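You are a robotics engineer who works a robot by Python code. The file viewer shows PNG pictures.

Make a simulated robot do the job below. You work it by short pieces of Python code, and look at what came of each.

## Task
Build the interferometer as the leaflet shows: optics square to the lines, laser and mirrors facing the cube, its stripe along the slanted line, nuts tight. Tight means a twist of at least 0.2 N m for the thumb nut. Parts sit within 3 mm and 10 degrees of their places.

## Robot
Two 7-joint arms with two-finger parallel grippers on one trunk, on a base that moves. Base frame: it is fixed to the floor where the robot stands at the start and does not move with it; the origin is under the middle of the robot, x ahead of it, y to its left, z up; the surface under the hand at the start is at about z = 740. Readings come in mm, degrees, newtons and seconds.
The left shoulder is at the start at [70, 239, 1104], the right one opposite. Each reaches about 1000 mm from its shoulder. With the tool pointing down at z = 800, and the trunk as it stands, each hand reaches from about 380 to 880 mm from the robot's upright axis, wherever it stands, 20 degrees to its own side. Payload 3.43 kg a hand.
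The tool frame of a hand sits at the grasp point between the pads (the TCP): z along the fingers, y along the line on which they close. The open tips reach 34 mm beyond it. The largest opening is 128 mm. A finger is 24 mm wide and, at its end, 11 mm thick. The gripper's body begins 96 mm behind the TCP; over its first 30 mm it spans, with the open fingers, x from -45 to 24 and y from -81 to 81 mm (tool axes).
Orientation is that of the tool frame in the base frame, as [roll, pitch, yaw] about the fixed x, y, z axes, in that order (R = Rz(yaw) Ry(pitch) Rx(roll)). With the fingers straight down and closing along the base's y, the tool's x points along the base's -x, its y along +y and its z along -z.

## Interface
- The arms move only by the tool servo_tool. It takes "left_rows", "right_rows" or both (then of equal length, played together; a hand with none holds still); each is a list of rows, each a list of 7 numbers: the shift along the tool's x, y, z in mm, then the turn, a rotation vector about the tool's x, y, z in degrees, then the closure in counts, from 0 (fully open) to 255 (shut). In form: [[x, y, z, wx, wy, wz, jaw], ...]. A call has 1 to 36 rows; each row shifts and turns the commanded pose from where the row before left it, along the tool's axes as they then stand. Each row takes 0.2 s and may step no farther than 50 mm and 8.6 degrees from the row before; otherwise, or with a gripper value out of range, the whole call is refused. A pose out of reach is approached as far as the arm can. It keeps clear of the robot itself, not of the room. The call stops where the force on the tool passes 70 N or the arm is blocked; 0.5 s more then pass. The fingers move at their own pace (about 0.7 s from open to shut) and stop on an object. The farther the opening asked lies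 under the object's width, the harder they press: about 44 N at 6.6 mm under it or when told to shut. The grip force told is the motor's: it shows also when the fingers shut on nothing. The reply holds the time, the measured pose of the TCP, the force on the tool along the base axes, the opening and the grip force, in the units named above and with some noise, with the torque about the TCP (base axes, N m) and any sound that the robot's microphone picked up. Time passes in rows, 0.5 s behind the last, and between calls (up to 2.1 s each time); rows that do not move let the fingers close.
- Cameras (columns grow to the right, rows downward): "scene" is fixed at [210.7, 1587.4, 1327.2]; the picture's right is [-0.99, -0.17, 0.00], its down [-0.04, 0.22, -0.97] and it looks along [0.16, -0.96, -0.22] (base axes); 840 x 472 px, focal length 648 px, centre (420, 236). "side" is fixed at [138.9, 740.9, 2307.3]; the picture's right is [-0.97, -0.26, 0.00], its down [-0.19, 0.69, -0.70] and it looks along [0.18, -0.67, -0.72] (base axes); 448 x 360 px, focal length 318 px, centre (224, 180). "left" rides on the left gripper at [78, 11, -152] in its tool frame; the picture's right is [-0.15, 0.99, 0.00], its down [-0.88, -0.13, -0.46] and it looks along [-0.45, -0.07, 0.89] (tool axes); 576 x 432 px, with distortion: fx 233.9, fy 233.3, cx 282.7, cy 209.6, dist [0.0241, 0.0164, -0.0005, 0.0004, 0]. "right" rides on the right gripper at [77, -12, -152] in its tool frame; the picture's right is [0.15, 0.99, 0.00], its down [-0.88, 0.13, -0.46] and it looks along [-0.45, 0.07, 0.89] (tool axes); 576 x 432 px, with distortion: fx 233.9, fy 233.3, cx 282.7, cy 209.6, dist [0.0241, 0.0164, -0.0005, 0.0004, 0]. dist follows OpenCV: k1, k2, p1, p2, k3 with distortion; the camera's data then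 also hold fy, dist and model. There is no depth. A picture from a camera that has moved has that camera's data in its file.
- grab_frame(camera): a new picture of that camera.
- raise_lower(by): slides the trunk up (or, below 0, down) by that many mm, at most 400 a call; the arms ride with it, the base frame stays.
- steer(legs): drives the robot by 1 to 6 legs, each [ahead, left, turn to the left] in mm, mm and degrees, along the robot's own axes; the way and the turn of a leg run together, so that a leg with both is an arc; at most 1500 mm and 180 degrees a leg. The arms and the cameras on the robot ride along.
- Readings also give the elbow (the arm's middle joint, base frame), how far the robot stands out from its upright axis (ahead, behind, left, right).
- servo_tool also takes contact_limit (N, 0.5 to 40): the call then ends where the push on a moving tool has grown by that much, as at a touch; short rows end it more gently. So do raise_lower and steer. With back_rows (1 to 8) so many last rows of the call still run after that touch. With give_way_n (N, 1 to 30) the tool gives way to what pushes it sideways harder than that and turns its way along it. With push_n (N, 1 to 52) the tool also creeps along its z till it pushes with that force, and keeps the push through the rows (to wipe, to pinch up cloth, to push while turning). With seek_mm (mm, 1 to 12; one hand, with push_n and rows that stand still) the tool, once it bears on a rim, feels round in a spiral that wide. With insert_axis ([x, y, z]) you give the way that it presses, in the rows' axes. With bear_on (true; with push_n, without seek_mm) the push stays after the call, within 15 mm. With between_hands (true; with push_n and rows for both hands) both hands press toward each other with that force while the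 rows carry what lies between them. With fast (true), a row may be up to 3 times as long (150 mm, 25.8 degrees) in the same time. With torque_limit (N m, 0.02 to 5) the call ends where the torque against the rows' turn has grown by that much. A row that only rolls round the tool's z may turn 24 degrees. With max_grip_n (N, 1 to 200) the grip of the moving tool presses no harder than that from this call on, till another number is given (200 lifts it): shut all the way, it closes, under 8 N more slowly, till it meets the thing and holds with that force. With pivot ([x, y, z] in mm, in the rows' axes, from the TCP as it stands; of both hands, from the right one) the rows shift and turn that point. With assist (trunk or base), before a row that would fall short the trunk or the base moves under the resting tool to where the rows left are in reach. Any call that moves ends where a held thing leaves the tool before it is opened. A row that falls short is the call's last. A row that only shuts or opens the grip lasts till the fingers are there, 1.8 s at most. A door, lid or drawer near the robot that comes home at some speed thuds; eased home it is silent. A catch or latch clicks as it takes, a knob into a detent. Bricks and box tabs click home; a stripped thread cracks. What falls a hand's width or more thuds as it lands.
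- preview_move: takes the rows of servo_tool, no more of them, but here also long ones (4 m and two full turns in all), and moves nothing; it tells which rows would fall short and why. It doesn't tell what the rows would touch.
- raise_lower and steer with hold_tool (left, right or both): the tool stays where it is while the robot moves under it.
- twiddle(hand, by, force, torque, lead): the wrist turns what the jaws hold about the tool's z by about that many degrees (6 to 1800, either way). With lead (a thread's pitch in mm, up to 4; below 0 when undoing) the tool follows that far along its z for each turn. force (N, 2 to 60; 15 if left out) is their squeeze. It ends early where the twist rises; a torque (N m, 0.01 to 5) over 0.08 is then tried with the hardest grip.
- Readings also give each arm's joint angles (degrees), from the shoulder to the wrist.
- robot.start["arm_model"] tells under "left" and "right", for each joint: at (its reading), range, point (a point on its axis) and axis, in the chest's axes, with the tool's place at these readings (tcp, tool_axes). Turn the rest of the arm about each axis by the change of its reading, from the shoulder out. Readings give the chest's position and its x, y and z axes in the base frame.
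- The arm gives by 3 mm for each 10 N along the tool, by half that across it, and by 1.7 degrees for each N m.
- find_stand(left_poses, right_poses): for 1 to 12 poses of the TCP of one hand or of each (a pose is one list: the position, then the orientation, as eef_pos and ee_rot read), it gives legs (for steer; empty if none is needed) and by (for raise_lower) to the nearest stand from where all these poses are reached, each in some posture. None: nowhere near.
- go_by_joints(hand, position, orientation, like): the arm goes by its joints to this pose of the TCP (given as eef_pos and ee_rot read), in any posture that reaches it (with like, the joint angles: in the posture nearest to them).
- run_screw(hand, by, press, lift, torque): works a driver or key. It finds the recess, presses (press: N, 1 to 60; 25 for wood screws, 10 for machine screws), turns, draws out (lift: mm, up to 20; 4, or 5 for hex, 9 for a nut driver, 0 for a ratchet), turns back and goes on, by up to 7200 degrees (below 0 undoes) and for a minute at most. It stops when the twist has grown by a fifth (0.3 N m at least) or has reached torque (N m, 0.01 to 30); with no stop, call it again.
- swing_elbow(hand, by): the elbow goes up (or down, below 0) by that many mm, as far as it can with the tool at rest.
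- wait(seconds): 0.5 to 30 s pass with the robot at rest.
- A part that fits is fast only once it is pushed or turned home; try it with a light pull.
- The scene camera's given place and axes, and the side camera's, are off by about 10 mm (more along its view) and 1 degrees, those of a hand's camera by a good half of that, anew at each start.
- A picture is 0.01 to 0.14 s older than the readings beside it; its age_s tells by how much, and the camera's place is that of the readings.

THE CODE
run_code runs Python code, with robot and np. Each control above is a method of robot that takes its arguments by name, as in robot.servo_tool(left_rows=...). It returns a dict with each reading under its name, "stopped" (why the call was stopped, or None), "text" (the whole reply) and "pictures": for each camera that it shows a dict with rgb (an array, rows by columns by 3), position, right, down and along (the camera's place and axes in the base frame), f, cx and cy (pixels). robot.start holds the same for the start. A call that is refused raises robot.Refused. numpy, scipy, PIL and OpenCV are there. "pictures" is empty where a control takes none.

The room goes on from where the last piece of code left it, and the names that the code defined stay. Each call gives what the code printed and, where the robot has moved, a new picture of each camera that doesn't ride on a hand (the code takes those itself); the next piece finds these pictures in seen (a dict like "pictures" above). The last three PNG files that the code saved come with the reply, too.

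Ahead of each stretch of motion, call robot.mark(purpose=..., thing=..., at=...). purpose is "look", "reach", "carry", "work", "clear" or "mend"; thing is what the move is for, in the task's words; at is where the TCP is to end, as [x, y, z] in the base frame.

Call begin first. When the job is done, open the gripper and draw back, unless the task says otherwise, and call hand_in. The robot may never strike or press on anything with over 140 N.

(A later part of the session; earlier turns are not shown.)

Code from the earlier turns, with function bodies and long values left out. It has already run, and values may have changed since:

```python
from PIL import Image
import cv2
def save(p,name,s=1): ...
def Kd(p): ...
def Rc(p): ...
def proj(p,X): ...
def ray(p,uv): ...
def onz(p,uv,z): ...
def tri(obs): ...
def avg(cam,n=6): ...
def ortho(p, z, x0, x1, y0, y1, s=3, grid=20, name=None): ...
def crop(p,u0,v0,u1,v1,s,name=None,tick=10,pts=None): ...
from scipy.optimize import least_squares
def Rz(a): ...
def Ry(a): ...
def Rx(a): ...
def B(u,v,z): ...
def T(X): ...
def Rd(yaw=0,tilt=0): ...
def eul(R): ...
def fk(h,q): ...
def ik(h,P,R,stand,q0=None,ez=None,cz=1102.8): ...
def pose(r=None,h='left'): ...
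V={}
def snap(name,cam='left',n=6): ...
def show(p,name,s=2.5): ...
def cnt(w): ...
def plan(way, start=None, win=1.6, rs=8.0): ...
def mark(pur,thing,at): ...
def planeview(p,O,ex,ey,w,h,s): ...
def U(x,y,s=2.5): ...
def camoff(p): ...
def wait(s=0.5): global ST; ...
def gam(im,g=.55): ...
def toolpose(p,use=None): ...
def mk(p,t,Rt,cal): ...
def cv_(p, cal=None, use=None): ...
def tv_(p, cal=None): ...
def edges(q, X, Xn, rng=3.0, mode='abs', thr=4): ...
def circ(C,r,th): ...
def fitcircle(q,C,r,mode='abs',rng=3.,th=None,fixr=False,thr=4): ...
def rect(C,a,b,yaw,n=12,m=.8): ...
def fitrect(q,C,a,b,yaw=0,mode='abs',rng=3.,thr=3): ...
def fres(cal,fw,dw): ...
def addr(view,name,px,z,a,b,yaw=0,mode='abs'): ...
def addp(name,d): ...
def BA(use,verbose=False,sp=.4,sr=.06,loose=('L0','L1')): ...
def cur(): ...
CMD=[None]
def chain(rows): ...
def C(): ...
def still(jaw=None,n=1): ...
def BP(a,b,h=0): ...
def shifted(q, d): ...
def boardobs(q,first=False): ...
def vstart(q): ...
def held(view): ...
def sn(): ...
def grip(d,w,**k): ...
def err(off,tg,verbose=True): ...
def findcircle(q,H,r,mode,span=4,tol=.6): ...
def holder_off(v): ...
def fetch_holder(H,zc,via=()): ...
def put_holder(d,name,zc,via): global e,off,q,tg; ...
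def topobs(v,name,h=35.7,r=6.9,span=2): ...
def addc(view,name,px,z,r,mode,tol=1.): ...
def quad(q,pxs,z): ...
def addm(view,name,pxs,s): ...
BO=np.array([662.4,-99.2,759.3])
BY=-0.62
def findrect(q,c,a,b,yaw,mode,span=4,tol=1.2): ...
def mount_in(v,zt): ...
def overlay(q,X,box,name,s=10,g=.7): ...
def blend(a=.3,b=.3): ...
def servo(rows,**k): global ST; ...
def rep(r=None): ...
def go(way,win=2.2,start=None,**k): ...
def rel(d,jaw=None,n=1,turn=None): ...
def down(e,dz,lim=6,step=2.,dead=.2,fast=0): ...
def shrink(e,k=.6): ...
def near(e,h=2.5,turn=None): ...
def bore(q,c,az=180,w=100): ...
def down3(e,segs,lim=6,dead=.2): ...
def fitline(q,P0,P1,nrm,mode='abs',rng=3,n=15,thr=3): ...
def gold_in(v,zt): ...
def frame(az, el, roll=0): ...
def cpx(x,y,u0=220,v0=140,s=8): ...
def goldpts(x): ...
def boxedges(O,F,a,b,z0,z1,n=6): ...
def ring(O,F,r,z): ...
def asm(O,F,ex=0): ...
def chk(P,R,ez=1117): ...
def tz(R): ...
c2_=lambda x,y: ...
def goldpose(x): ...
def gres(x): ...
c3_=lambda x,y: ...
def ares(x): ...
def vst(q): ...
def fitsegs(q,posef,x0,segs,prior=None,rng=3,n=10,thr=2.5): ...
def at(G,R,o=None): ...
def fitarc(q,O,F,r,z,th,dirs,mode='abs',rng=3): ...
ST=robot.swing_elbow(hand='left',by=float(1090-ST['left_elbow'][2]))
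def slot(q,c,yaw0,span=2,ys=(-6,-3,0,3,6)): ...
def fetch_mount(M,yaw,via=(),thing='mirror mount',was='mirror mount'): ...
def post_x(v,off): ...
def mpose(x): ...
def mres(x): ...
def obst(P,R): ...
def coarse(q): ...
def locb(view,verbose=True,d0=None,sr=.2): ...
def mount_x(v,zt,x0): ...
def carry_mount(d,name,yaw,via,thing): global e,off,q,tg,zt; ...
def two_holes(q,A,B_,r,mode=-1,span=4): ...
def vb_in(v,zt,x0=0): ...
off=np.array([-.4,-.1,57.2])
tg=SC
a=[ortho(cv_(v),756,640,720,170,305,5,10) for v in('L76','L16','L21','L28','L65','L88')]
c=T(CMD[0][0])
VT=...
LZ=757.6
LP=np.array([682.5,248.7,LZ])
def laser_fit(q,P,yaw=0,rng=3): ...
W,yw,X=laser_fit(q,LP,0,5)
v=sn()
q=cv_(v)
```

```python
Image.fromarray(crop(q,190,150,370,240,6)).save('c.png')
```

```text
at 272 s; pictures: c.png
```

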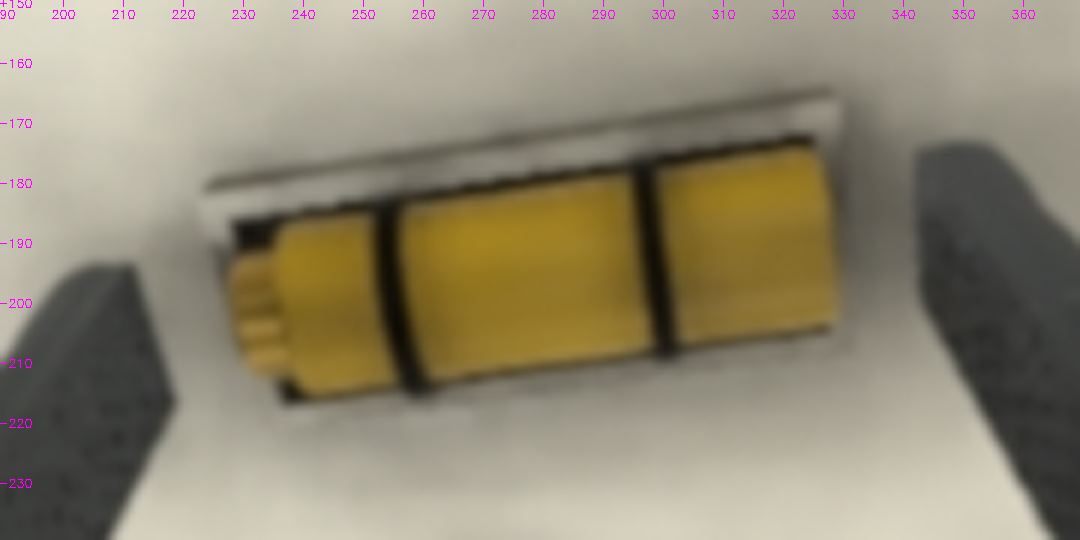

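```python
mark('reach','laser',(682,249.3,786.3))
servo(rel((1.0,-.4,-6.5),cnt(103))+rel((.2,0,-3.8),cnt(99))+rel((0,0,-1.2),cnt(97))+still(cnt(97)))
v=sn();q=cv_(v);W,yw,pts=laser_fit(q,(681.9,249.3,757.6));print(W-q['t'],q['t'])
Image.fromarray(crop(q,190,150,370,260,6,pts=proj(q,pts))).save('c.png')
```

```text
t 273.1 C [684.6 249.2 787.1] rot [-0.18  0.32  0.03] F [ 0.1 -0.1 -0.5] M [0.01 0.   0.  ] w 98.7 g 0.1 q [  87   66  -99  123  -98   80 -103] | chain [682.5 248.6 785.8] [-0.04  0.06  0.01]
laser [683.35 249.82   0.37  13.66  17.99] 0.34 28 20
[ -1.28   0.6  -29.5 ] [684.63 249.22 787.1 ]
at 273 s; pictures: scene, side, c.png
```

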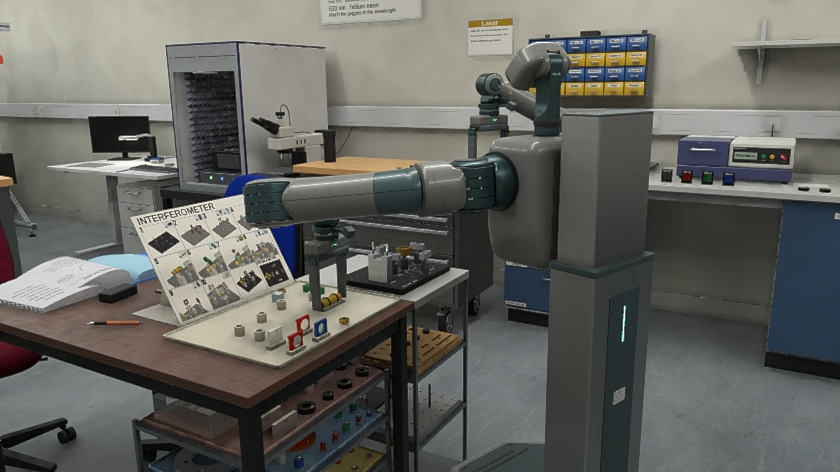

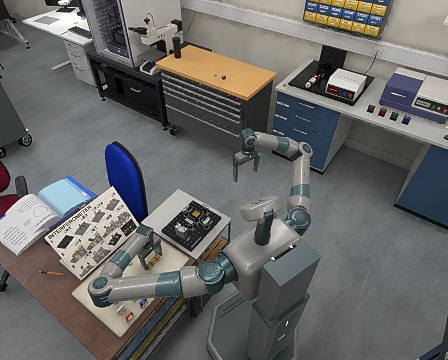

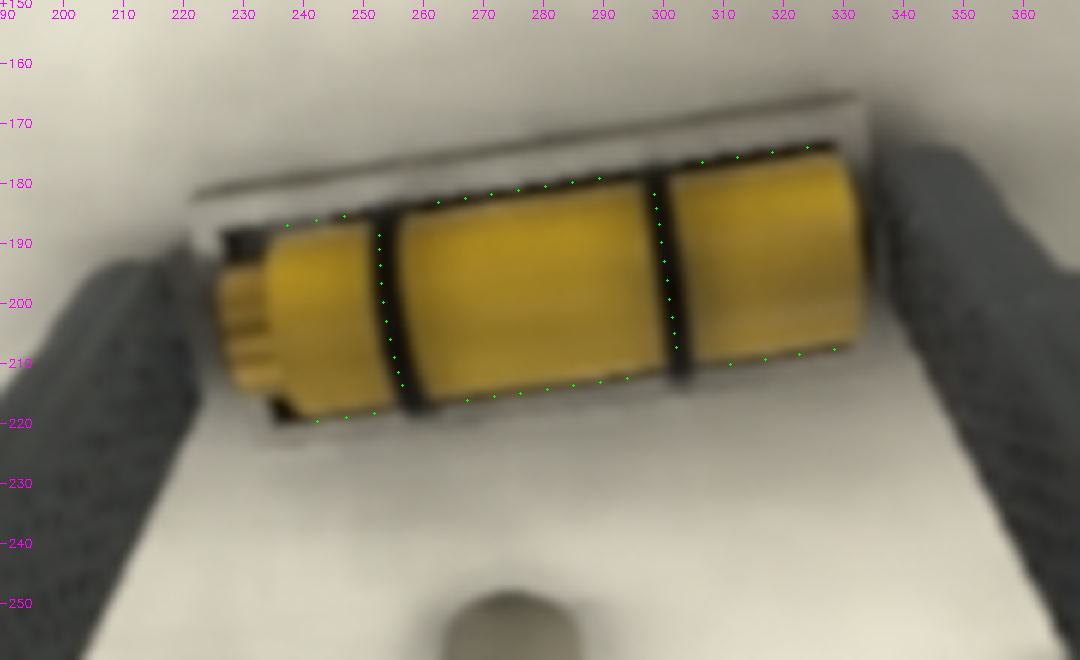

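```python
print(onz(q,[[333,193]],770)-q['t'],onz(q,[[226.5,204]],765.5)-q['t'],onz(q,[[255.2,203],[301,197]],771.3)-q['t'])
grip((-.5,.5,-.9),95)
v=sn();q=cv_(v);W,yw,pts=laser_fit(q,W);print(W-q['t'],q['t'])
Image.fromarray(crop(q,190,150,370,260,6,pts=proj(q,pts))).save('c.png')
```

```text
[[ -4.5   42.84 -17.1 ]] [[ -5.62 -40.12 -21.6 ]] [[ -5.67 -16.34 -15.8 ]
 [ -5.42  18.73 -15.8 ]]
t 274.2 C [684.  248.4 786.7] rot [0.19 0.15 0.29] F [ 0.3  2.4 -0.4] M [0.01 0.03 0.02] w 93.6 g 43.6 q [  86   66  -99  123  -98   80 -103] | chain [682.6 249.3 785.3] [-0.07  0.13  0.02]
   > left_mean force: [0.81, 1.62, -0.17]
laser [683.33 248.06   0.41  13.72  18.1 ] 0.35 28 20
[ -0.69  -0.36 -29.06] [684.02 248.41 786.66]
at 274 s; pictures: scene, side, c.png
```

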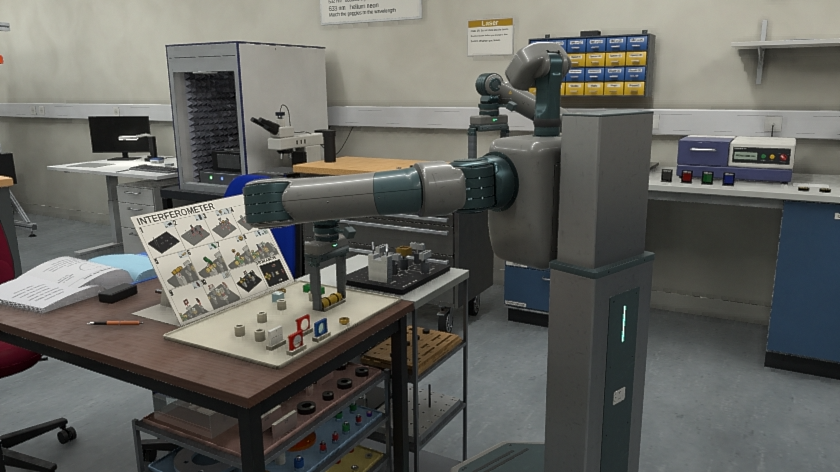

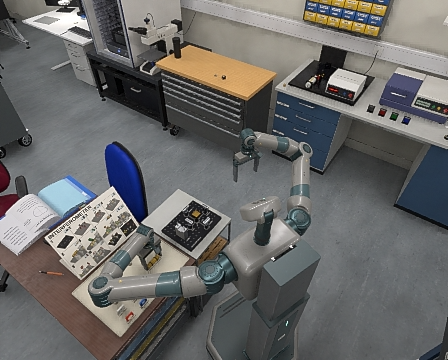

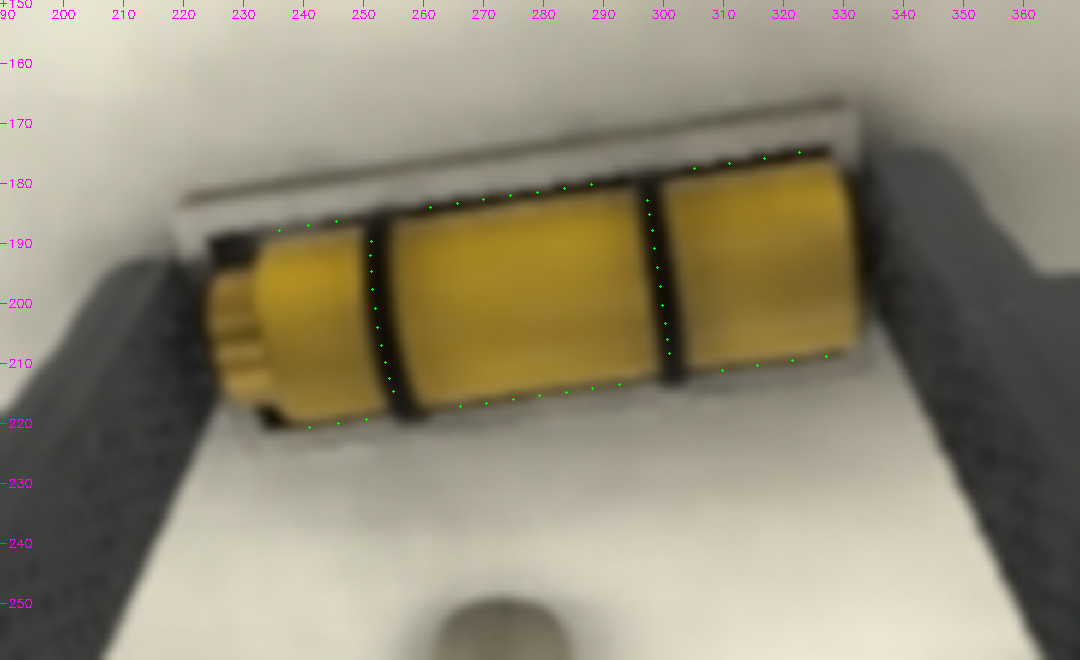

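```python
ims=[]
for n in V:
    if not n.startswith('L'): continue
    try: qq=cv_(n)
    except Exception as e: continue
    uv=proj(qq,[683,249,755])[0]; d=np.array([683,249,755])-qq['position']
    if 30<uv[0]<546 and 15<uv[1]<290: print(n,uv.round(),d.round(),'elev',np.degrees(np.arctan2(-d[2],np.hypot(d[0],d[1]))).round())
for z in (750,752,754,756,758): 
    a=onz(q,[[218.5,184.5],[331.7,168]],z); print(z,a-q['t'],np.linalg.norm(a[0]-a[1]))
p=avg('scene'); Image.fromarray(crop(p,300,270,360,320,16)).save('c.png')
```

```text
L0 [219. 262.] [ 354.  -67. -402.] elev 48.0
L1 [398. 114.] [ 117.  144. -403.] elev 65.0
L16 [292.  20.] [ -38.   12. -196.] elev 79.0
L17 [291.  27.] [ -35.   10. -192.] elev 79.0
L21 [158. 218.] [  90. -133. -195.] elev 50.0
L22 [155. 220.] [  89. -132. -188.] elev 50.0
L28 [302. 241.] [ 133.   -2. -190.] elev 55.0
L29 [302. 240.] [ 131.   -1. -189.] elev 55.0
L39 [ 64. 126.] [   1. -195. -223.] elev 49.0
L40 [ 63. 125.] [  -0. -193. -220.] elev 49.0
L44 [407. 231.] [  71.  469. -155.] elev 18.0
L45 [416. 244.] [  62.  446. -119.] elev 15.0
L46 [418. 244.] [  60.  447. -118.] elev 15.0
L65 [274. 249.] [-145.   32. -199.] elev 53.0
L66 [274. 253.] [-148.   31. -196.] elev 52.0
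L69 [320. 242.] [   5.  565. -143.] elev 14.0
L70 [319. 246.] [   7.  553. -132.] elev 13.0
L71 [321. 254.] [   6.  532. -108.] elev 11.0
L72 [321. 254.] [   5.  532. -108.] elev 11.0
L76 [144.  77.] [ -22.  -99. -198.] elev 63.0
L77 [147.  79.] [ -21.  -97. -198.] elev 63.0
L86 [366. 285.] [ 194.   79. -192.] elev 42.0
L87 [365. 286.] [ 197.   80. -190.] elev 42.0
L88 [290. 272.] [  36.  299. -332.] elev 48.0
L89 [290. 275.] [  37.  297. -321.] elev 47.0
L93 [278. 196.] [  80.  -17. -188.] elev 67.0
L94 [278. 196.] [  80.  -17. -188.] elev 67.0
L95 [277. 196.] [  76.  -17. -178.] elev 66.0
L96 [278. 197.] [  77.  -14. -177.] elev 66.0
750 [[-17.32 -46.83 -36.66]
 [-17.61  46.37 -36.66]] 93.20203524725719
752 [[-17.99 -46.15 -34.66]
 [-18.27  46.03 -34.66]] 92.17846036988487
754 [[-18.65 -45.47 -32.66]
 [-18.93  45.68 -32.66]] 91.1548854925126
756 [[-19.32 -44.79 -30.66]
 [-19.59  45.34 -30.66]] 90.13131061514028
758 [[-19.98 -44.11 -28.66]
 [-20.25  44.99 -28.66]] 89.10773573776794
at 274 s; pictures: c.png
```

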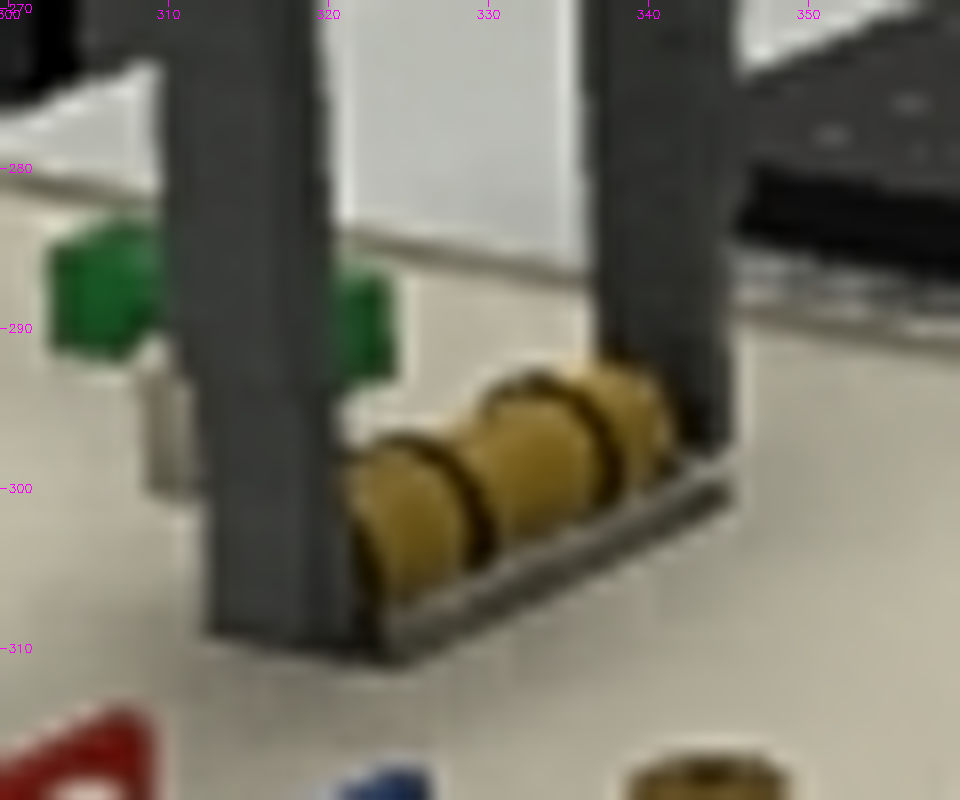

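```python
qt=tv_('L96')
for z in (30,34,38,42): print(z,proj(qt,[[12,-46.8,z],[-12,-46.8,z],[12,46.8,z],[-12,46.8,z]]).round(1).tolist())
ims=[]
for n in ['L21','L39','L28','L65','L46','L72']:
    qq=cv_(n);uv=proj(qq,[683,249,755])[0].round().astype(int);d=np.linalg.norm(np.array([683,249,755])-qq['position'])
    h=60 if d<350 else 20
    im=crop(qq,max(uv[0]-h,0),uv[1]-h*2//3,max(uv[0]-h,0)+2*h,uv[1]-h*2//3+h*4//3,300/h); ims.append(cv2.resize(im,(600,400)))
Image.fromarray(np.vstack([np.hstack(ims[i:i+2]) for i in (0,2,4)])).save('c.png')
Image.fromarray(np.hstack([gam(crop(q,205,175,245,230,14),.5),gam(crop(q,315,160,355,215,14),.5)])).save('d.png')
```

```text
30 [[218.5, 193.6], [226.2, 219.1], [334.3, 177.0], [335.8, 204.2]]
34 [[219.7, 191.7], [227.2, 216.8], [333.3, 175.3], [334.8, 202.1]]
38 [[220.8, 189.9], [228.1, 214.7], [332.4, 173.7], [333.9, 200.2]]
42 [[221.9, 188.1], [229.1, 212.6], [331.5, 172.2], [333.0, 198.3]]
at 274 s; pictures: c.png, d.png
```

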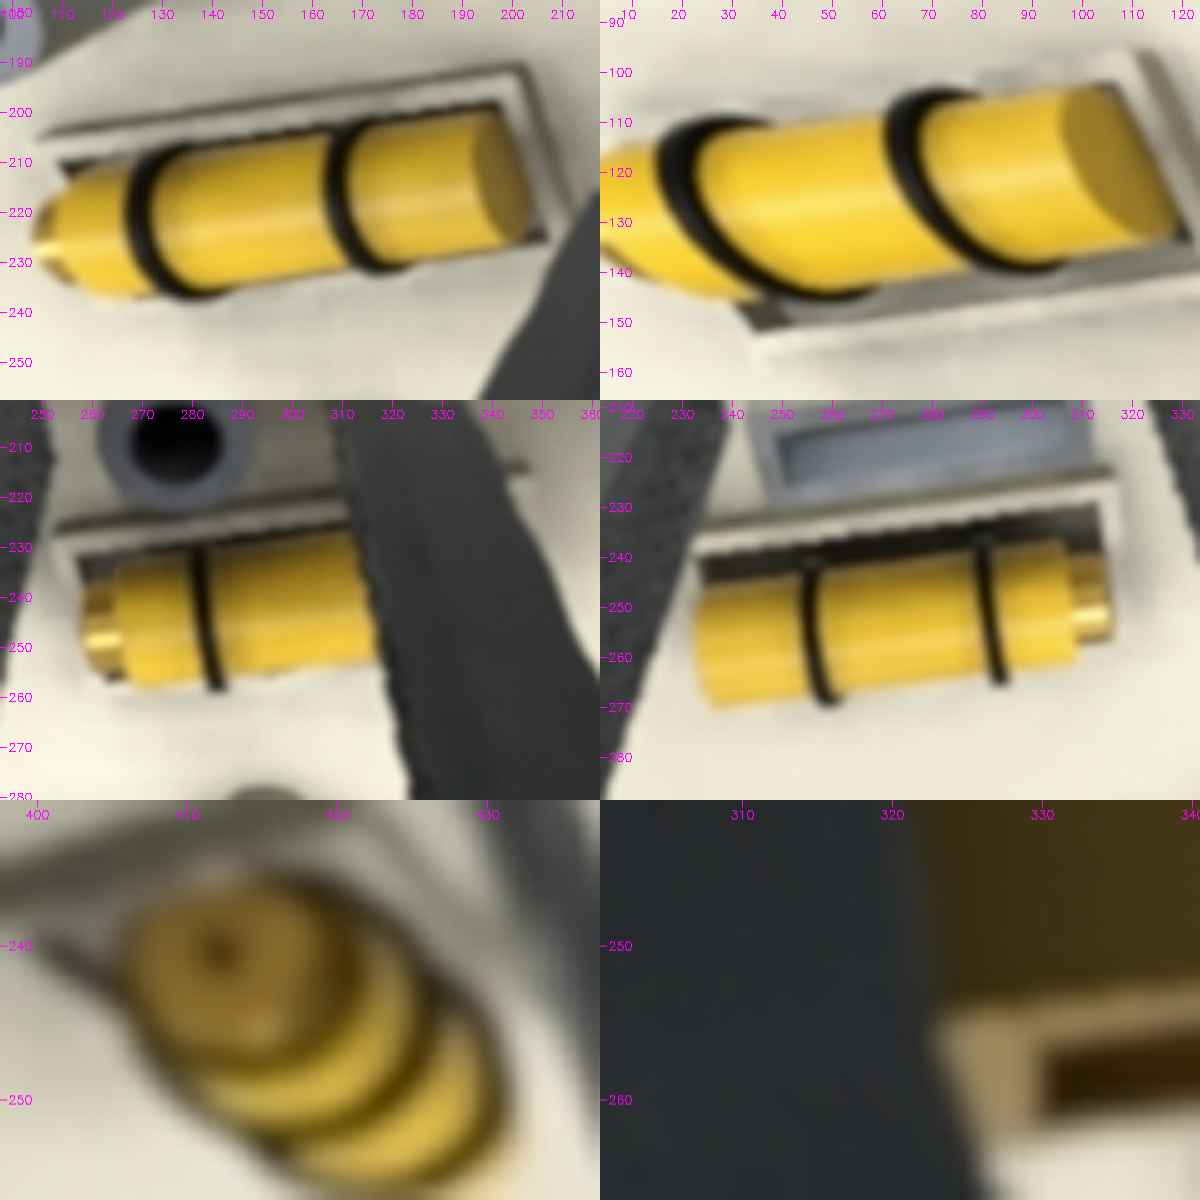

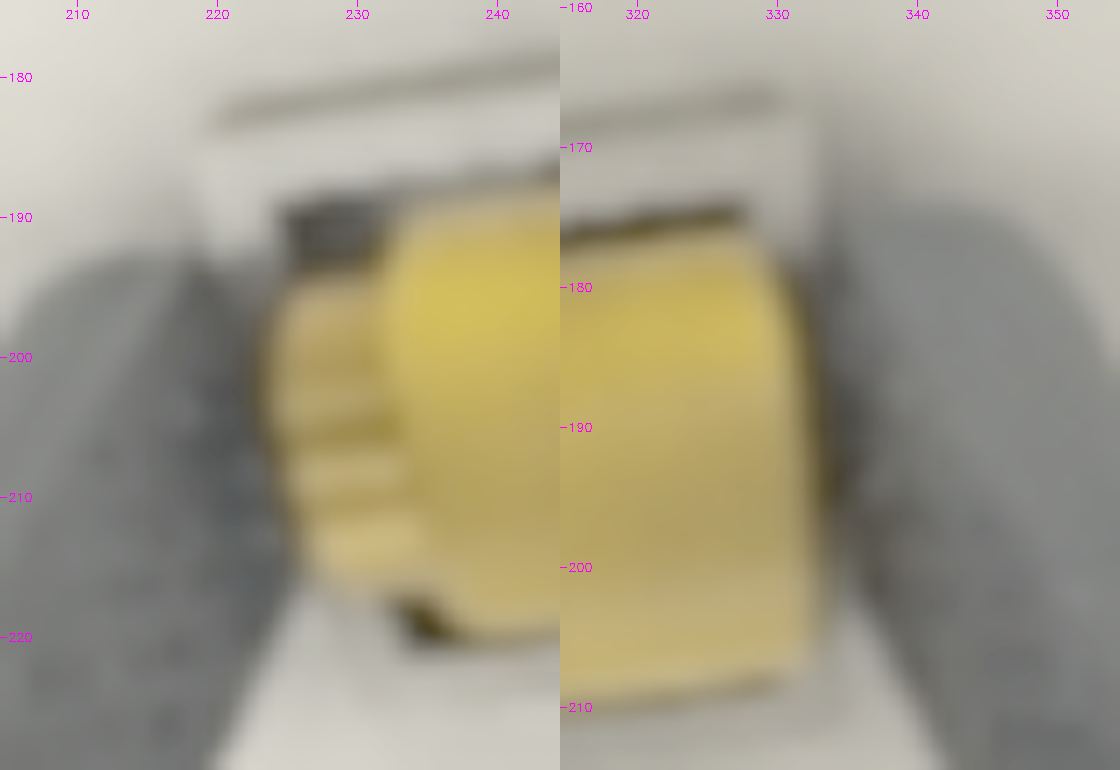

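```python
obs={'r-':{'L21':(197.8,198),'L39':(107.5,102.3),'L96':(327.5,174.3)},'r+':{'L21':(207.3,225.7),'L39':(122.8,133.5),'L65':(233,240.3)},'n-':{'L21':(108.5,209.7),'L28':(257,231),'L96':(224.3,189)},'n+':{'L39':(35,151.7),'L65':(313.7,229.5),'L96':(233,221)}}
Q={n:cv_(n) for n in ['L21','L39','L28','L65','L96']}
for k,o in obs.items():
    s=least_squares(lambda X:np.concatenate([proj(Q[n],X)[0]-uv for n,uv in o.items()]),[683,249,750]);print(k,s.x,s.fun.round(1))
# rear face of the laser: top point & centre on the plane v=const
for n,pp in (('L21',[[198.3,212.3],[192.7,213.5]]),('L39',[[107.7,117.7],[98.5,119.5]])):
    qq=Q[n];c=onz(qq,[obs['r-'][n],obs['r+'][n]],751);vv=c[:,1].mean()-1
    d=ray(qq,pp);print(n,c,qq['position']+d*((vv-qq['position'][1])/d[:,1])[:,None])
```

```text
r- [670.13 291.14 750.87] [ 0.7 -0.2 -0.8  1.1  0.1 -0.9]
r+ [697.33 291.41 751.53] [-0.  -2.6 -0.6  2.6 -0.7  0.6]
n- [669.16 206.2  752.03] [ 0.6 -0.2 -0.6  2.1 -0.1 -1.6]
n+ [700.58 206.61 751.58] [-1.7  0.3 -0.9 -2.   1.  -1. ]
L21 [[670.14 290.49 751.  ]
 [700.49 290.33 751.  ]] [[681.7  289.41 757.54]
 [677.18 289.41 768.29]]
L39 [[669.41 292.28 751.  ]
 [695.32 292.68 751.  ]] [[680.97 291.48 758.65]
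 [681.35 291.48 769.98]]
at 274 s; pictures: none, as the robot has not moved
```

```python
mark('mend','laser',(684,249,789.2))
servo(still(cnt(98))+rel((0,.4,2.5),cnt(98))+still(cnt(98))+still(255))
v=sn();q=cv_(v);W,yw,pts=laser_fit(q,W);print(W-q['t'],q['t'])
Image.fromarray(crop(q,190,150,370,260,6,pts=proj(q,pts))).save('c.png')
```

```text
t 275.8 C [682.9 248.1 788.2] rot [0.1  0.4  0.24] F [-0.3  0.6  0.4] M [-0.03 -0.   -0.07] w 83.2 g 44.4 q [  87   66  -99  123  -98   81 -103] | chain [683.  249.4 788.2] [-0.01  0.13  0.08]
   > left_mean force: [0.29, 0.27, 0.11]
laser [682.3  247.58   0.3   13.62  17.99] 0.39 28 20
[ -0.63  -0.47 -30.64] [682.93 248.05 788.24]
at 276 s; pictures: scene, side, c.png
```

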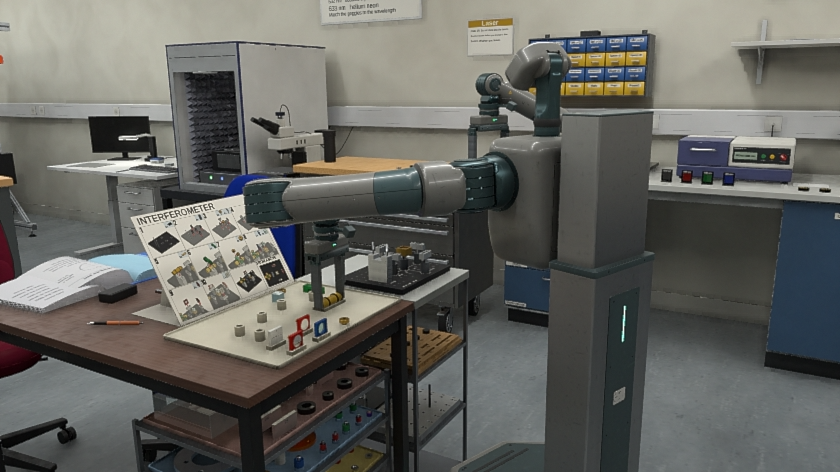

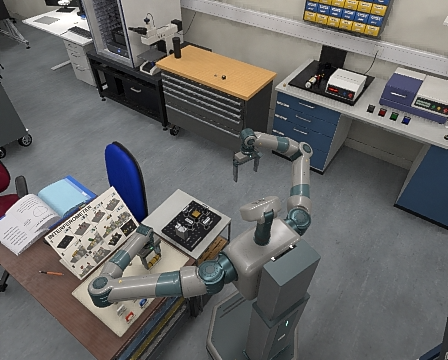

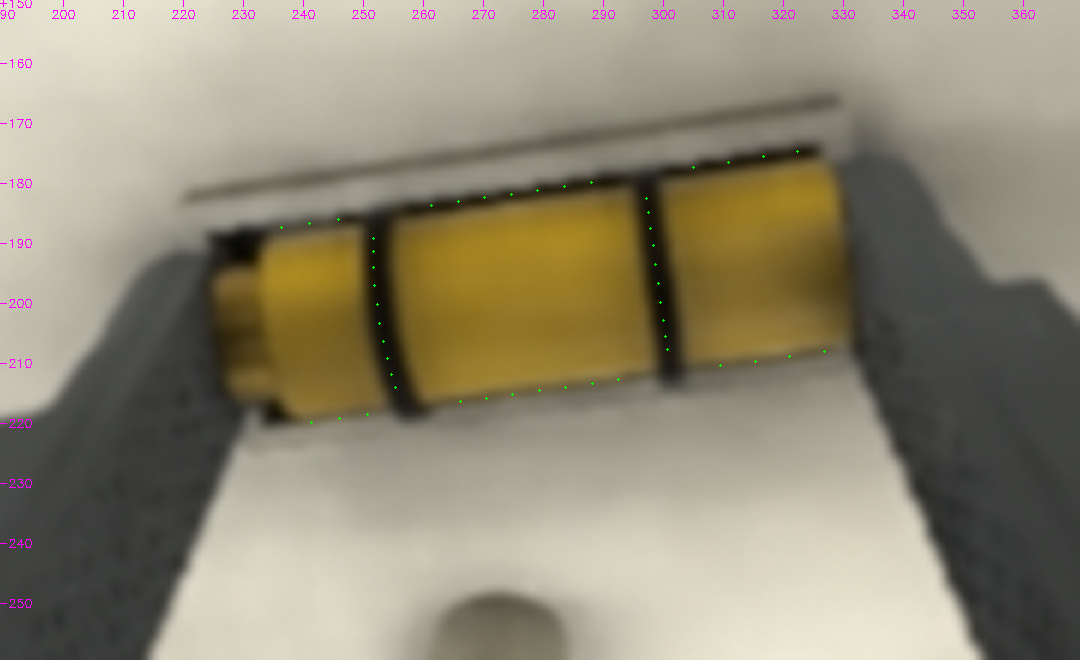

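```python
off=q['Rt'].T@(W+[.25,.4,0]-q['t']);print(off);qg=tv_(v)
R=Rd(BY);tg=BP(.08,130.97,75.5);P=at(tg,R,off);print(P)
mark('carry','laser',P)
c=C()
go([(c+[0,0,22],None,11),((c[0]-4,c[1]-25,c[2]+62),None,20),((P[0],P[1]+95,P[2]+52),R,22),((P[0],P[1]+4,P[2]+54),R,20),(P+[0,0,27],R,12)])
assert ST['stopped'] is None
e,q=err(off,tg)
W2,yw,pts=laser_fit(q,q['t']+q['Rt']@off,BY);print(q['Rt'].T@(W2+[.25,.4,0]-q['t']))
show(q,'cur.png',2);Image.fromarray(crop(q,190,130,370,260,6,pts=proj(q,pts))).save('c.png')
```

```text
[ 0.17 -0.12 30.64]
[664.07  31.88 865.44]
aim [664.07  31.88 892.44]
t 280.1 C [665.2  31.2 893.2] rot [-0.   -0.05 -0.67] F [ 0.   0.9 -0.1] M [ 0.    0.02 -0.02] w 83.2 g 44.1 q [ 96  37 -94 115 -86  88 -83] | chain [664.1  31.9 892.4] [ 0.    0.   -0.62]
locb L98 n 21 rms 0.08 d [-0.07 -0.53 -0.81 -0.09  0.02 -0.03] tcp [665.14  30.62 892.37] rot [-0.09 -0.04 -0.7 ]
err [ 1.09 -1.31 26.92]
laser [665.32  29.97  -0.87  13.3   18.05] 0.74 28 20
[-0.42 -0.19 30.64]
at 280 s; pictures: scene, side, cur.png, c.png
```

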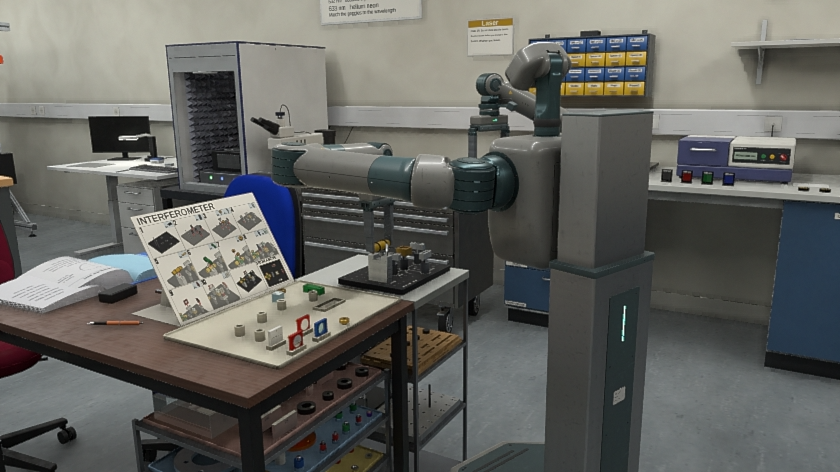

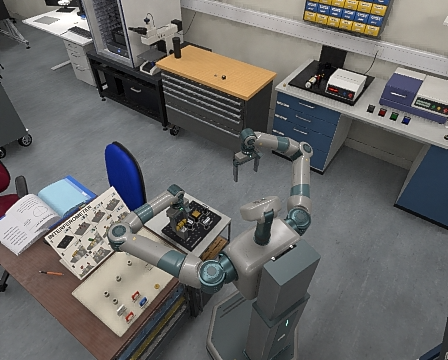

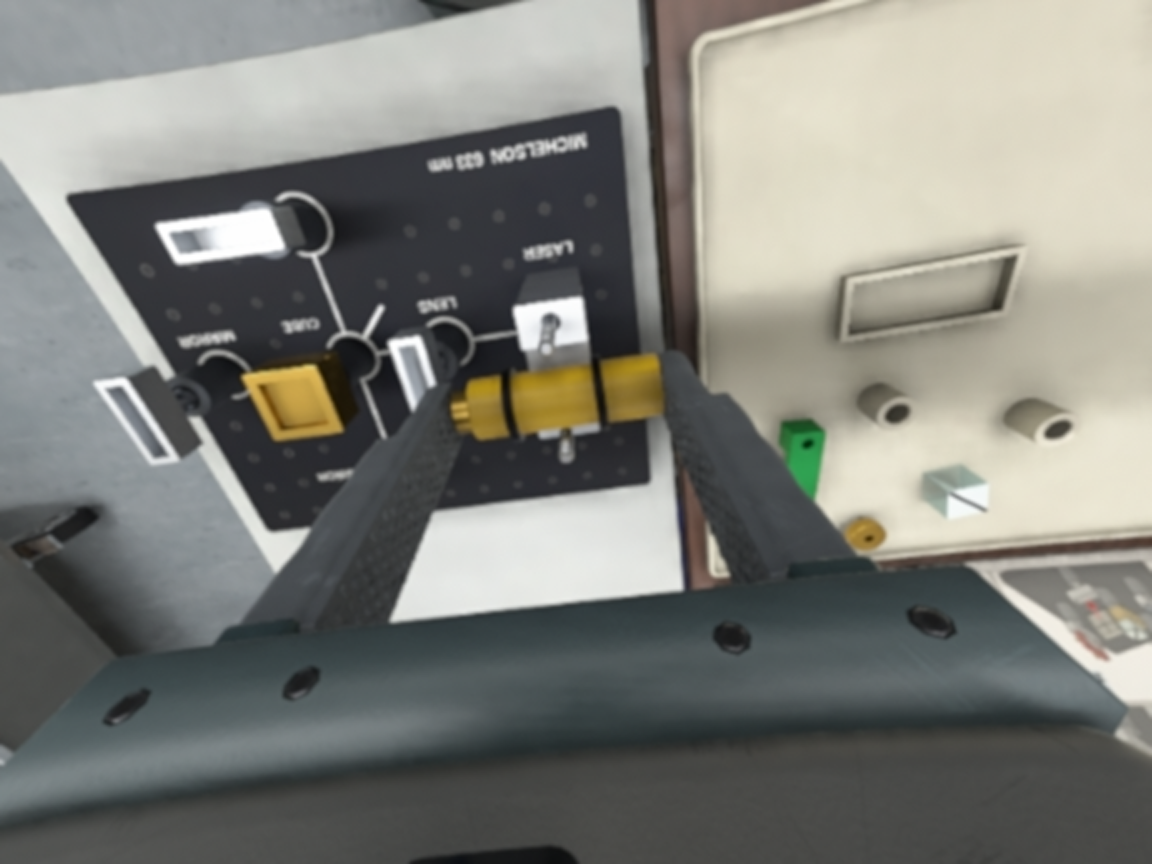

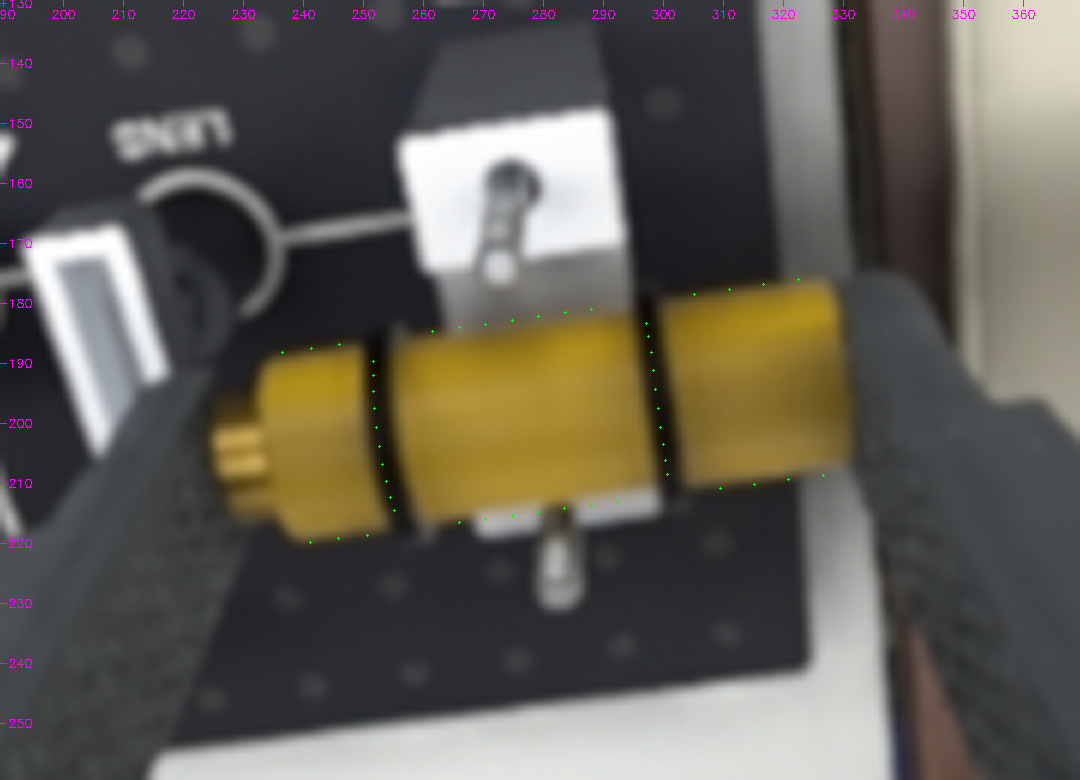

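```python
off=np.array([-.1,.05,30.64]);tg=BP(.08,130.85,75.5)
e=q['t']+q['Rt']@off-tg;print(e)
near(shrink(e),14.5);assert ST['stopped'] is None
e,q=err(off,tg)
Image.fromarray(crop(q,190,130,370,260,6)).save('c.png')
if np.linalg.norm(e[:2])<1.5:
    down3(shrink(e),[(e[2]-3.5,3.5),(5.5,1.1)],5)
    e,q=err(off,tg)
    Image.fromarray(crop(q,190,130,370,260,6)).save('d.png')
```

```text
[ 1.36 -1.02 26.93]
t 281.0 C [663.2  31.4 878.8] rot [ 0.01  0.08 -0.64] F [-0.5 -1.2 -1.1] M [ 0.02  0.02 -0.03] w 83.2 g 43.6 q [ 95  37 -94 116 -87  87 -82] | chain [663.5  32.3 880.2] [-0.   -0.01 -0.63]
locb L99 n 23 rms 0.09 d [ 0.13  0.55  1.2   0.02 -0.14 -0.05] tcp [663.31  31.99 880.  ] rot [ 0.02 -0.06 -0.69]
err [-0.45  0.41 14.56]
t 283.6 C [664.7  30.7 865.7] rot [ 0.14 -0.06 -0.6 ] F [1.  0.6 0.7] M [ 0.05  0.02 -0.03] w 83.2 g 43.8 q [ 94  36 -95 115 -89  87 -82] | chain [663.7  31.9 862.7] [ 0.    0.01 -0.64]
   > stopped in row 10 (left hand): the force on the tool changed by as much as was asked; the commanded pose now lies on the row's line, as far along as the tool got
locb L100 n 24 rms 0.08 d [-0.79 -0.18  0.33  0.05 -0.05 -0.08] tcp [663.86  30.47 865.99] rot [ 0.19 -0.11 -0.68]
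err [ 0.13 -1.02  0.55]
at 284 s; pictures: scene, side, c.png, d.png
```

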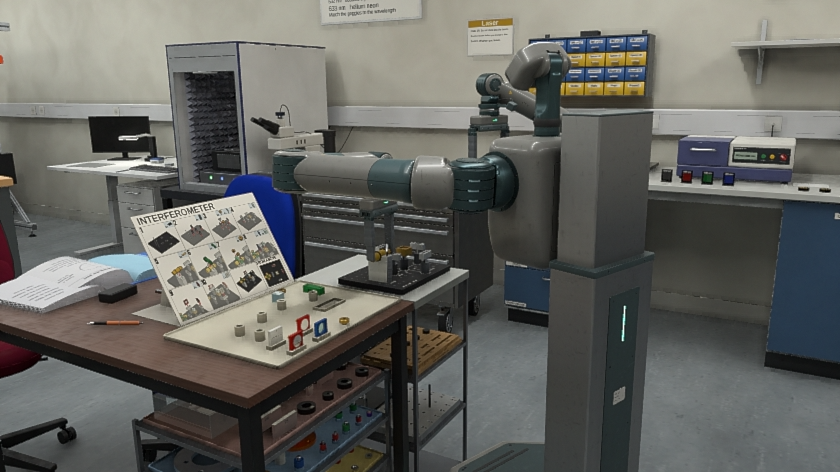

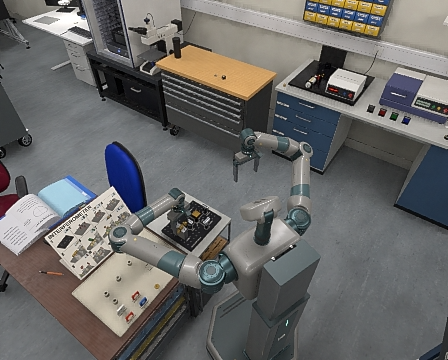

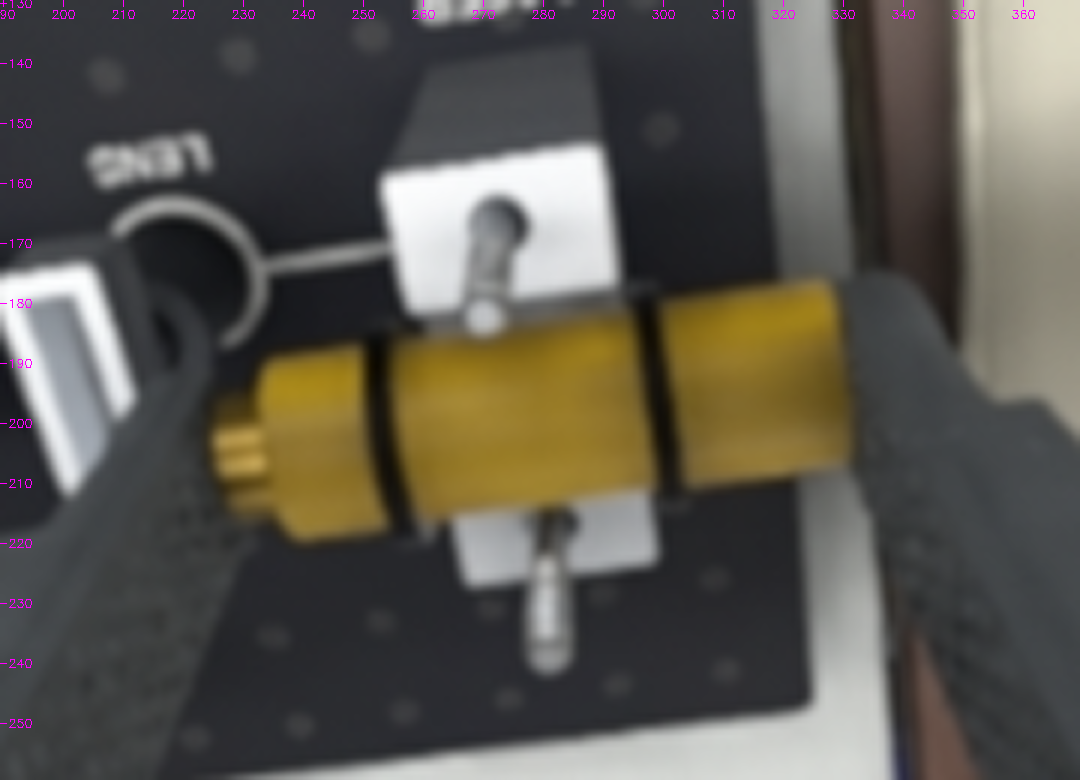

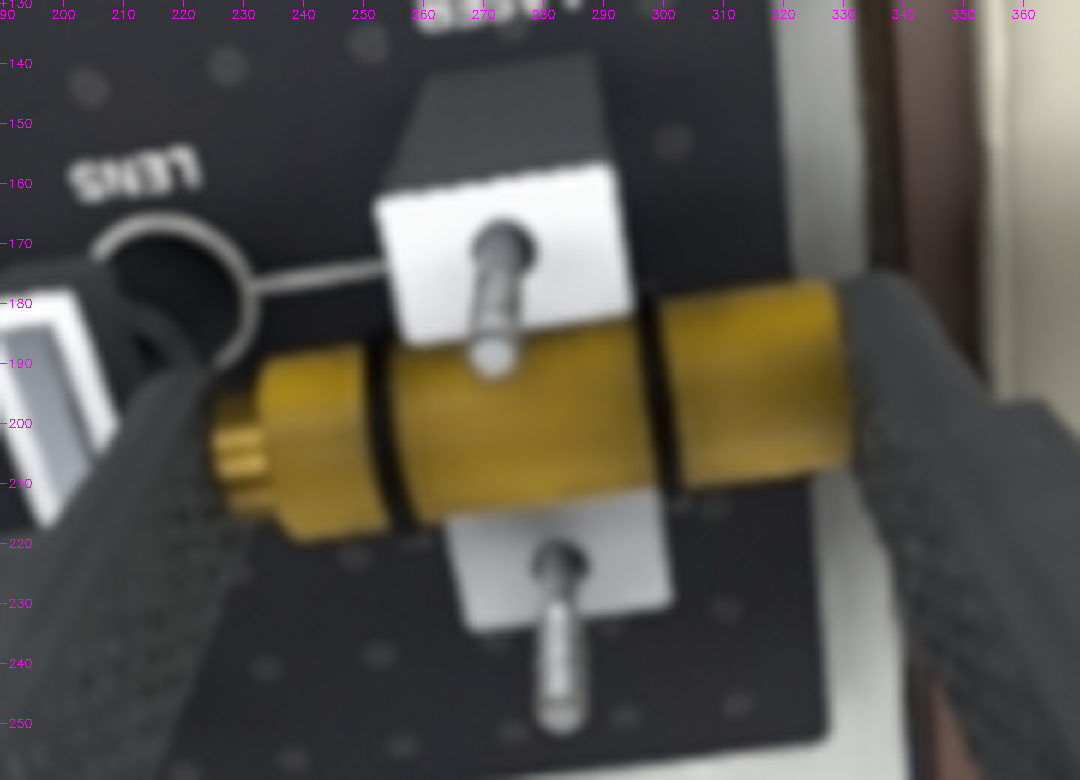

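```python
q98=locb('L98',False);q100=q
ortho(q100,762.5,740,900,140,330,5,20,'c.png')
for qq in (q98,q100):
    print(two_holes(qq,(770.5,182.2,762.5),(818.3,179.4,762.5),3.7) if False else findcircle(qq,(770.5,182.2,762.5),3.7,-1,4,1))
ims=[]
for n in V:
    if not n.startswith('L'): continue
    try: qq=cv_(n)
    except Exception as e_: continue
    uv=proj(qq,[794,181,755])[0]; d=np.array([794,181,755])-qq['position']
    if 30<uv[0]<546 and 15<uv[1]<290: print(n,uv.round(),d.round(),'elev',np.degrees(np.arctan2(-d[2],np.hypot(d[0],d[1]))).round())
chk((794.4,180.8,783),Rd(86.7));chk(BP(0,130,115),Rd(90+BY))
```

```text
(array([770.3 , 181.71, 762.5 ]), np.float64(3.19), np.float64(0.09), 48)
(array([770.63, 181.74, 762.5 ]), np.float64(3.13), np.float64(0.21), 48)
L1 [377. 190.] [ 228.   76. -403.] elev 59.0
L3 [ 74. 153.] [  28. -232. -255.] elev 47.0
L3_0 [ 73. 154.] [  28. -232. -255.] elev 47.0
L3_1 [ 73. 154.] [  28. -232. -255.] elev 48.0
L3_2 [ 73. 153.] [  28. -232. -255.] elev 47.0
L6 [514. 165.] [ 127.  265. -285.] elev 44.0
L16 [234. 190.] [  73.  -56. -196.] elev 65.0
L17 [232. 196.] [  76.  -58. -192.] elev 64.0
L23 [489. 262.] [ 209.  203. -216.] elev 37.0
L24 [495. 268.] [ 210.  203. -207.] elev 35.0
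L25 [502. 273.] [ 210.  204. -199.] elev 34.0
L26 [502. 272.] [ 210.  203. -198.] elev 34.0
L27 [501. 273.] [ 210.  203. -198.] elev 34.0
L35 [519. 162.] [ 125.  264. -277.] elev 44.0
L36 [528. 166.] [ 128.  264. -272.] elev 43.0
L39 [ 64. 240.] [ 112. -263. -223.] elev 38.0
L40 [ 63. 241.] [ 111. -261. -220.] elev 38.0
L41 [467. 204.] [ 198.  248. -319.] elev 45.0
L42 [467. 204.] [ 198.  248. -319.] elev 45.0
L43 [467. 204.] [ 197.  247. -319.] elev 45.0
L44 [337. 240.] [ 182.  401. -155.] elev 19.0
L45 [339. 254.] [ 173.  378. -119.] elev 16.0
L46 [340. 254.] [ 171.  379. -118.] elev 16.0
L65 [334. 128.] [ -34.  -36. -199.] elev 76.0
L66 [335. 133.] [ -37.  -37. -196.] elev 75.0
L69 [269. 242.] [ 116.  497. -143.] elev 16.0
L70 [267. 246.] [ 118.  485. -132.] elev 15.0
L71 [266. 255.] [ 117.  464. -108.] elev 13.0
L72 [266. 255.] [ 116.  464. -108.] elev 13.0
L76 [126. 220.] [  89. -167. -198.] elev 46.0
L77 [128. 222.] [  90. -165. -198.] elev 46.0
L83 [500. 276.] [ 287.  263. -261.] elev 34.0
L84 [502. 277.] [ 286.  262. -257.] elev 34.0
L88 [221. 251.] [ 147.  231. -332.] elev 50.0
L89 [219. 253.] [ 148.  229. -321.] elev 50.0
L90 [210. 274.] [ 147.  228. -269.] elev 45.0
L98 [398. 233.] [ 207.  133. -283.] elev 49.0
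L99 [403. 240.] [ 209.  133. -269.] elev 47.0
L100 [408. 245.] [ 207.  134. -256.] elev 46.0
[794. 181. 783.] [  94.   50. -110.   98.  -89.   73.  -26.] 0.0 elbow [ 640.  466. 1115.] wrist [ 794.  181. 1019.]
[664.  31. 874.] [ 92.  36. -92. 114. -88.  89.   7.] 0.0 elbow [ 674.  369. 1117.] wrist [ 664.   31. 1110.]
at 284 s; pictures: c.png
```

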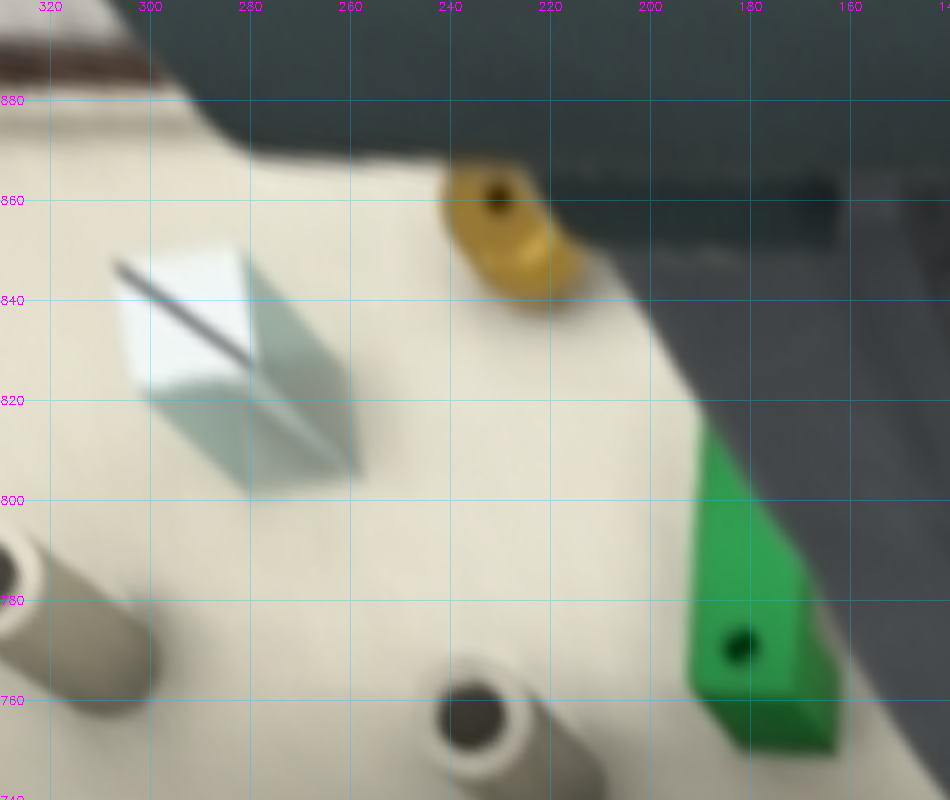

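```python
CL=np.array([794.3,180.4,762.5]);R=Rd(86.7)
c=C();mark('clear','laser',c+[0,0,60])
servo(still(cnt(96)))
P=CL+[0,0,34+6]
mark('reach','clamp',P)
go([(c+[0,0,52],None,22,cnt(96)),(c+[25,35,66],Rd(18),30,cnt(94)),(P+[-12,-14,45],Rd(80),30,cnt(88)),(P,R,18,cnt(86))])
assert ST['stopped'] is None
v=sn();q=cv_(v);M,yw,L=two_holes(q,(770.4,181.8,762.5),(818.2,179,762.5),3.5);print(M,yw,L,M-q['t'])
show(q,'cur.png',2)
ims=[]
for n in ['L39','L46','L76','L24']:
    qq=cv_(n);uv=proj(qq,[794,181,755])[0].round().astype(int);h=36
    im=crop(qq,max(uv[0]-h,0),uv[1]-h,max(uv[0]-h,0)+2*h,uv[1]+h,7); ims.append(im)
Image.fromarray(np.vstack([np.hstack(ims[i:i+2]) for i in (0,2)])).save('c.png')
```

```text
t 284.8 C [664.2  30.4 865.9] rot [ 0.19 -0.02 -0.59] F [ 0.2  0.3 -0.7] M [-0.02 -0.01  0.01] w 96.3 g 0.0 q [ 94  36 -95 115 -89  87 -82] | chain [664.7  30.7 865.7] [ 0.04 -0.01 -0.63]
   > left_mean force: [0.37, 0.2, -0.09]
aim [794.3 180.4 802.5]
t 289.0 C [794.3 181.6 803. ] rot [-0.24  0.12 86.43] F [ 0.4  0.1 -0.7] M [0.02 0.02 0.01] w 87.2 g 0.1 q [ 89  52 -98 100 -92  81 -26] | chain [794.3 180.4 802.5] [-0.   0.  86.7]
(array([770.15, 182.37, 762.5 ]), np.float64(3.55), np.float64(0.11), 48) (array([817.91, 179.7 , 762.5 ]), np.float64(3.5), np.float64(0.12), 48)
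[794.03 181.03 762.5 ] -93.19467311312353 47.82773873506644 [ -0.29  -0.52 -40.48]
at 289 s; pictures: scene, side, cur.png, c.png
```

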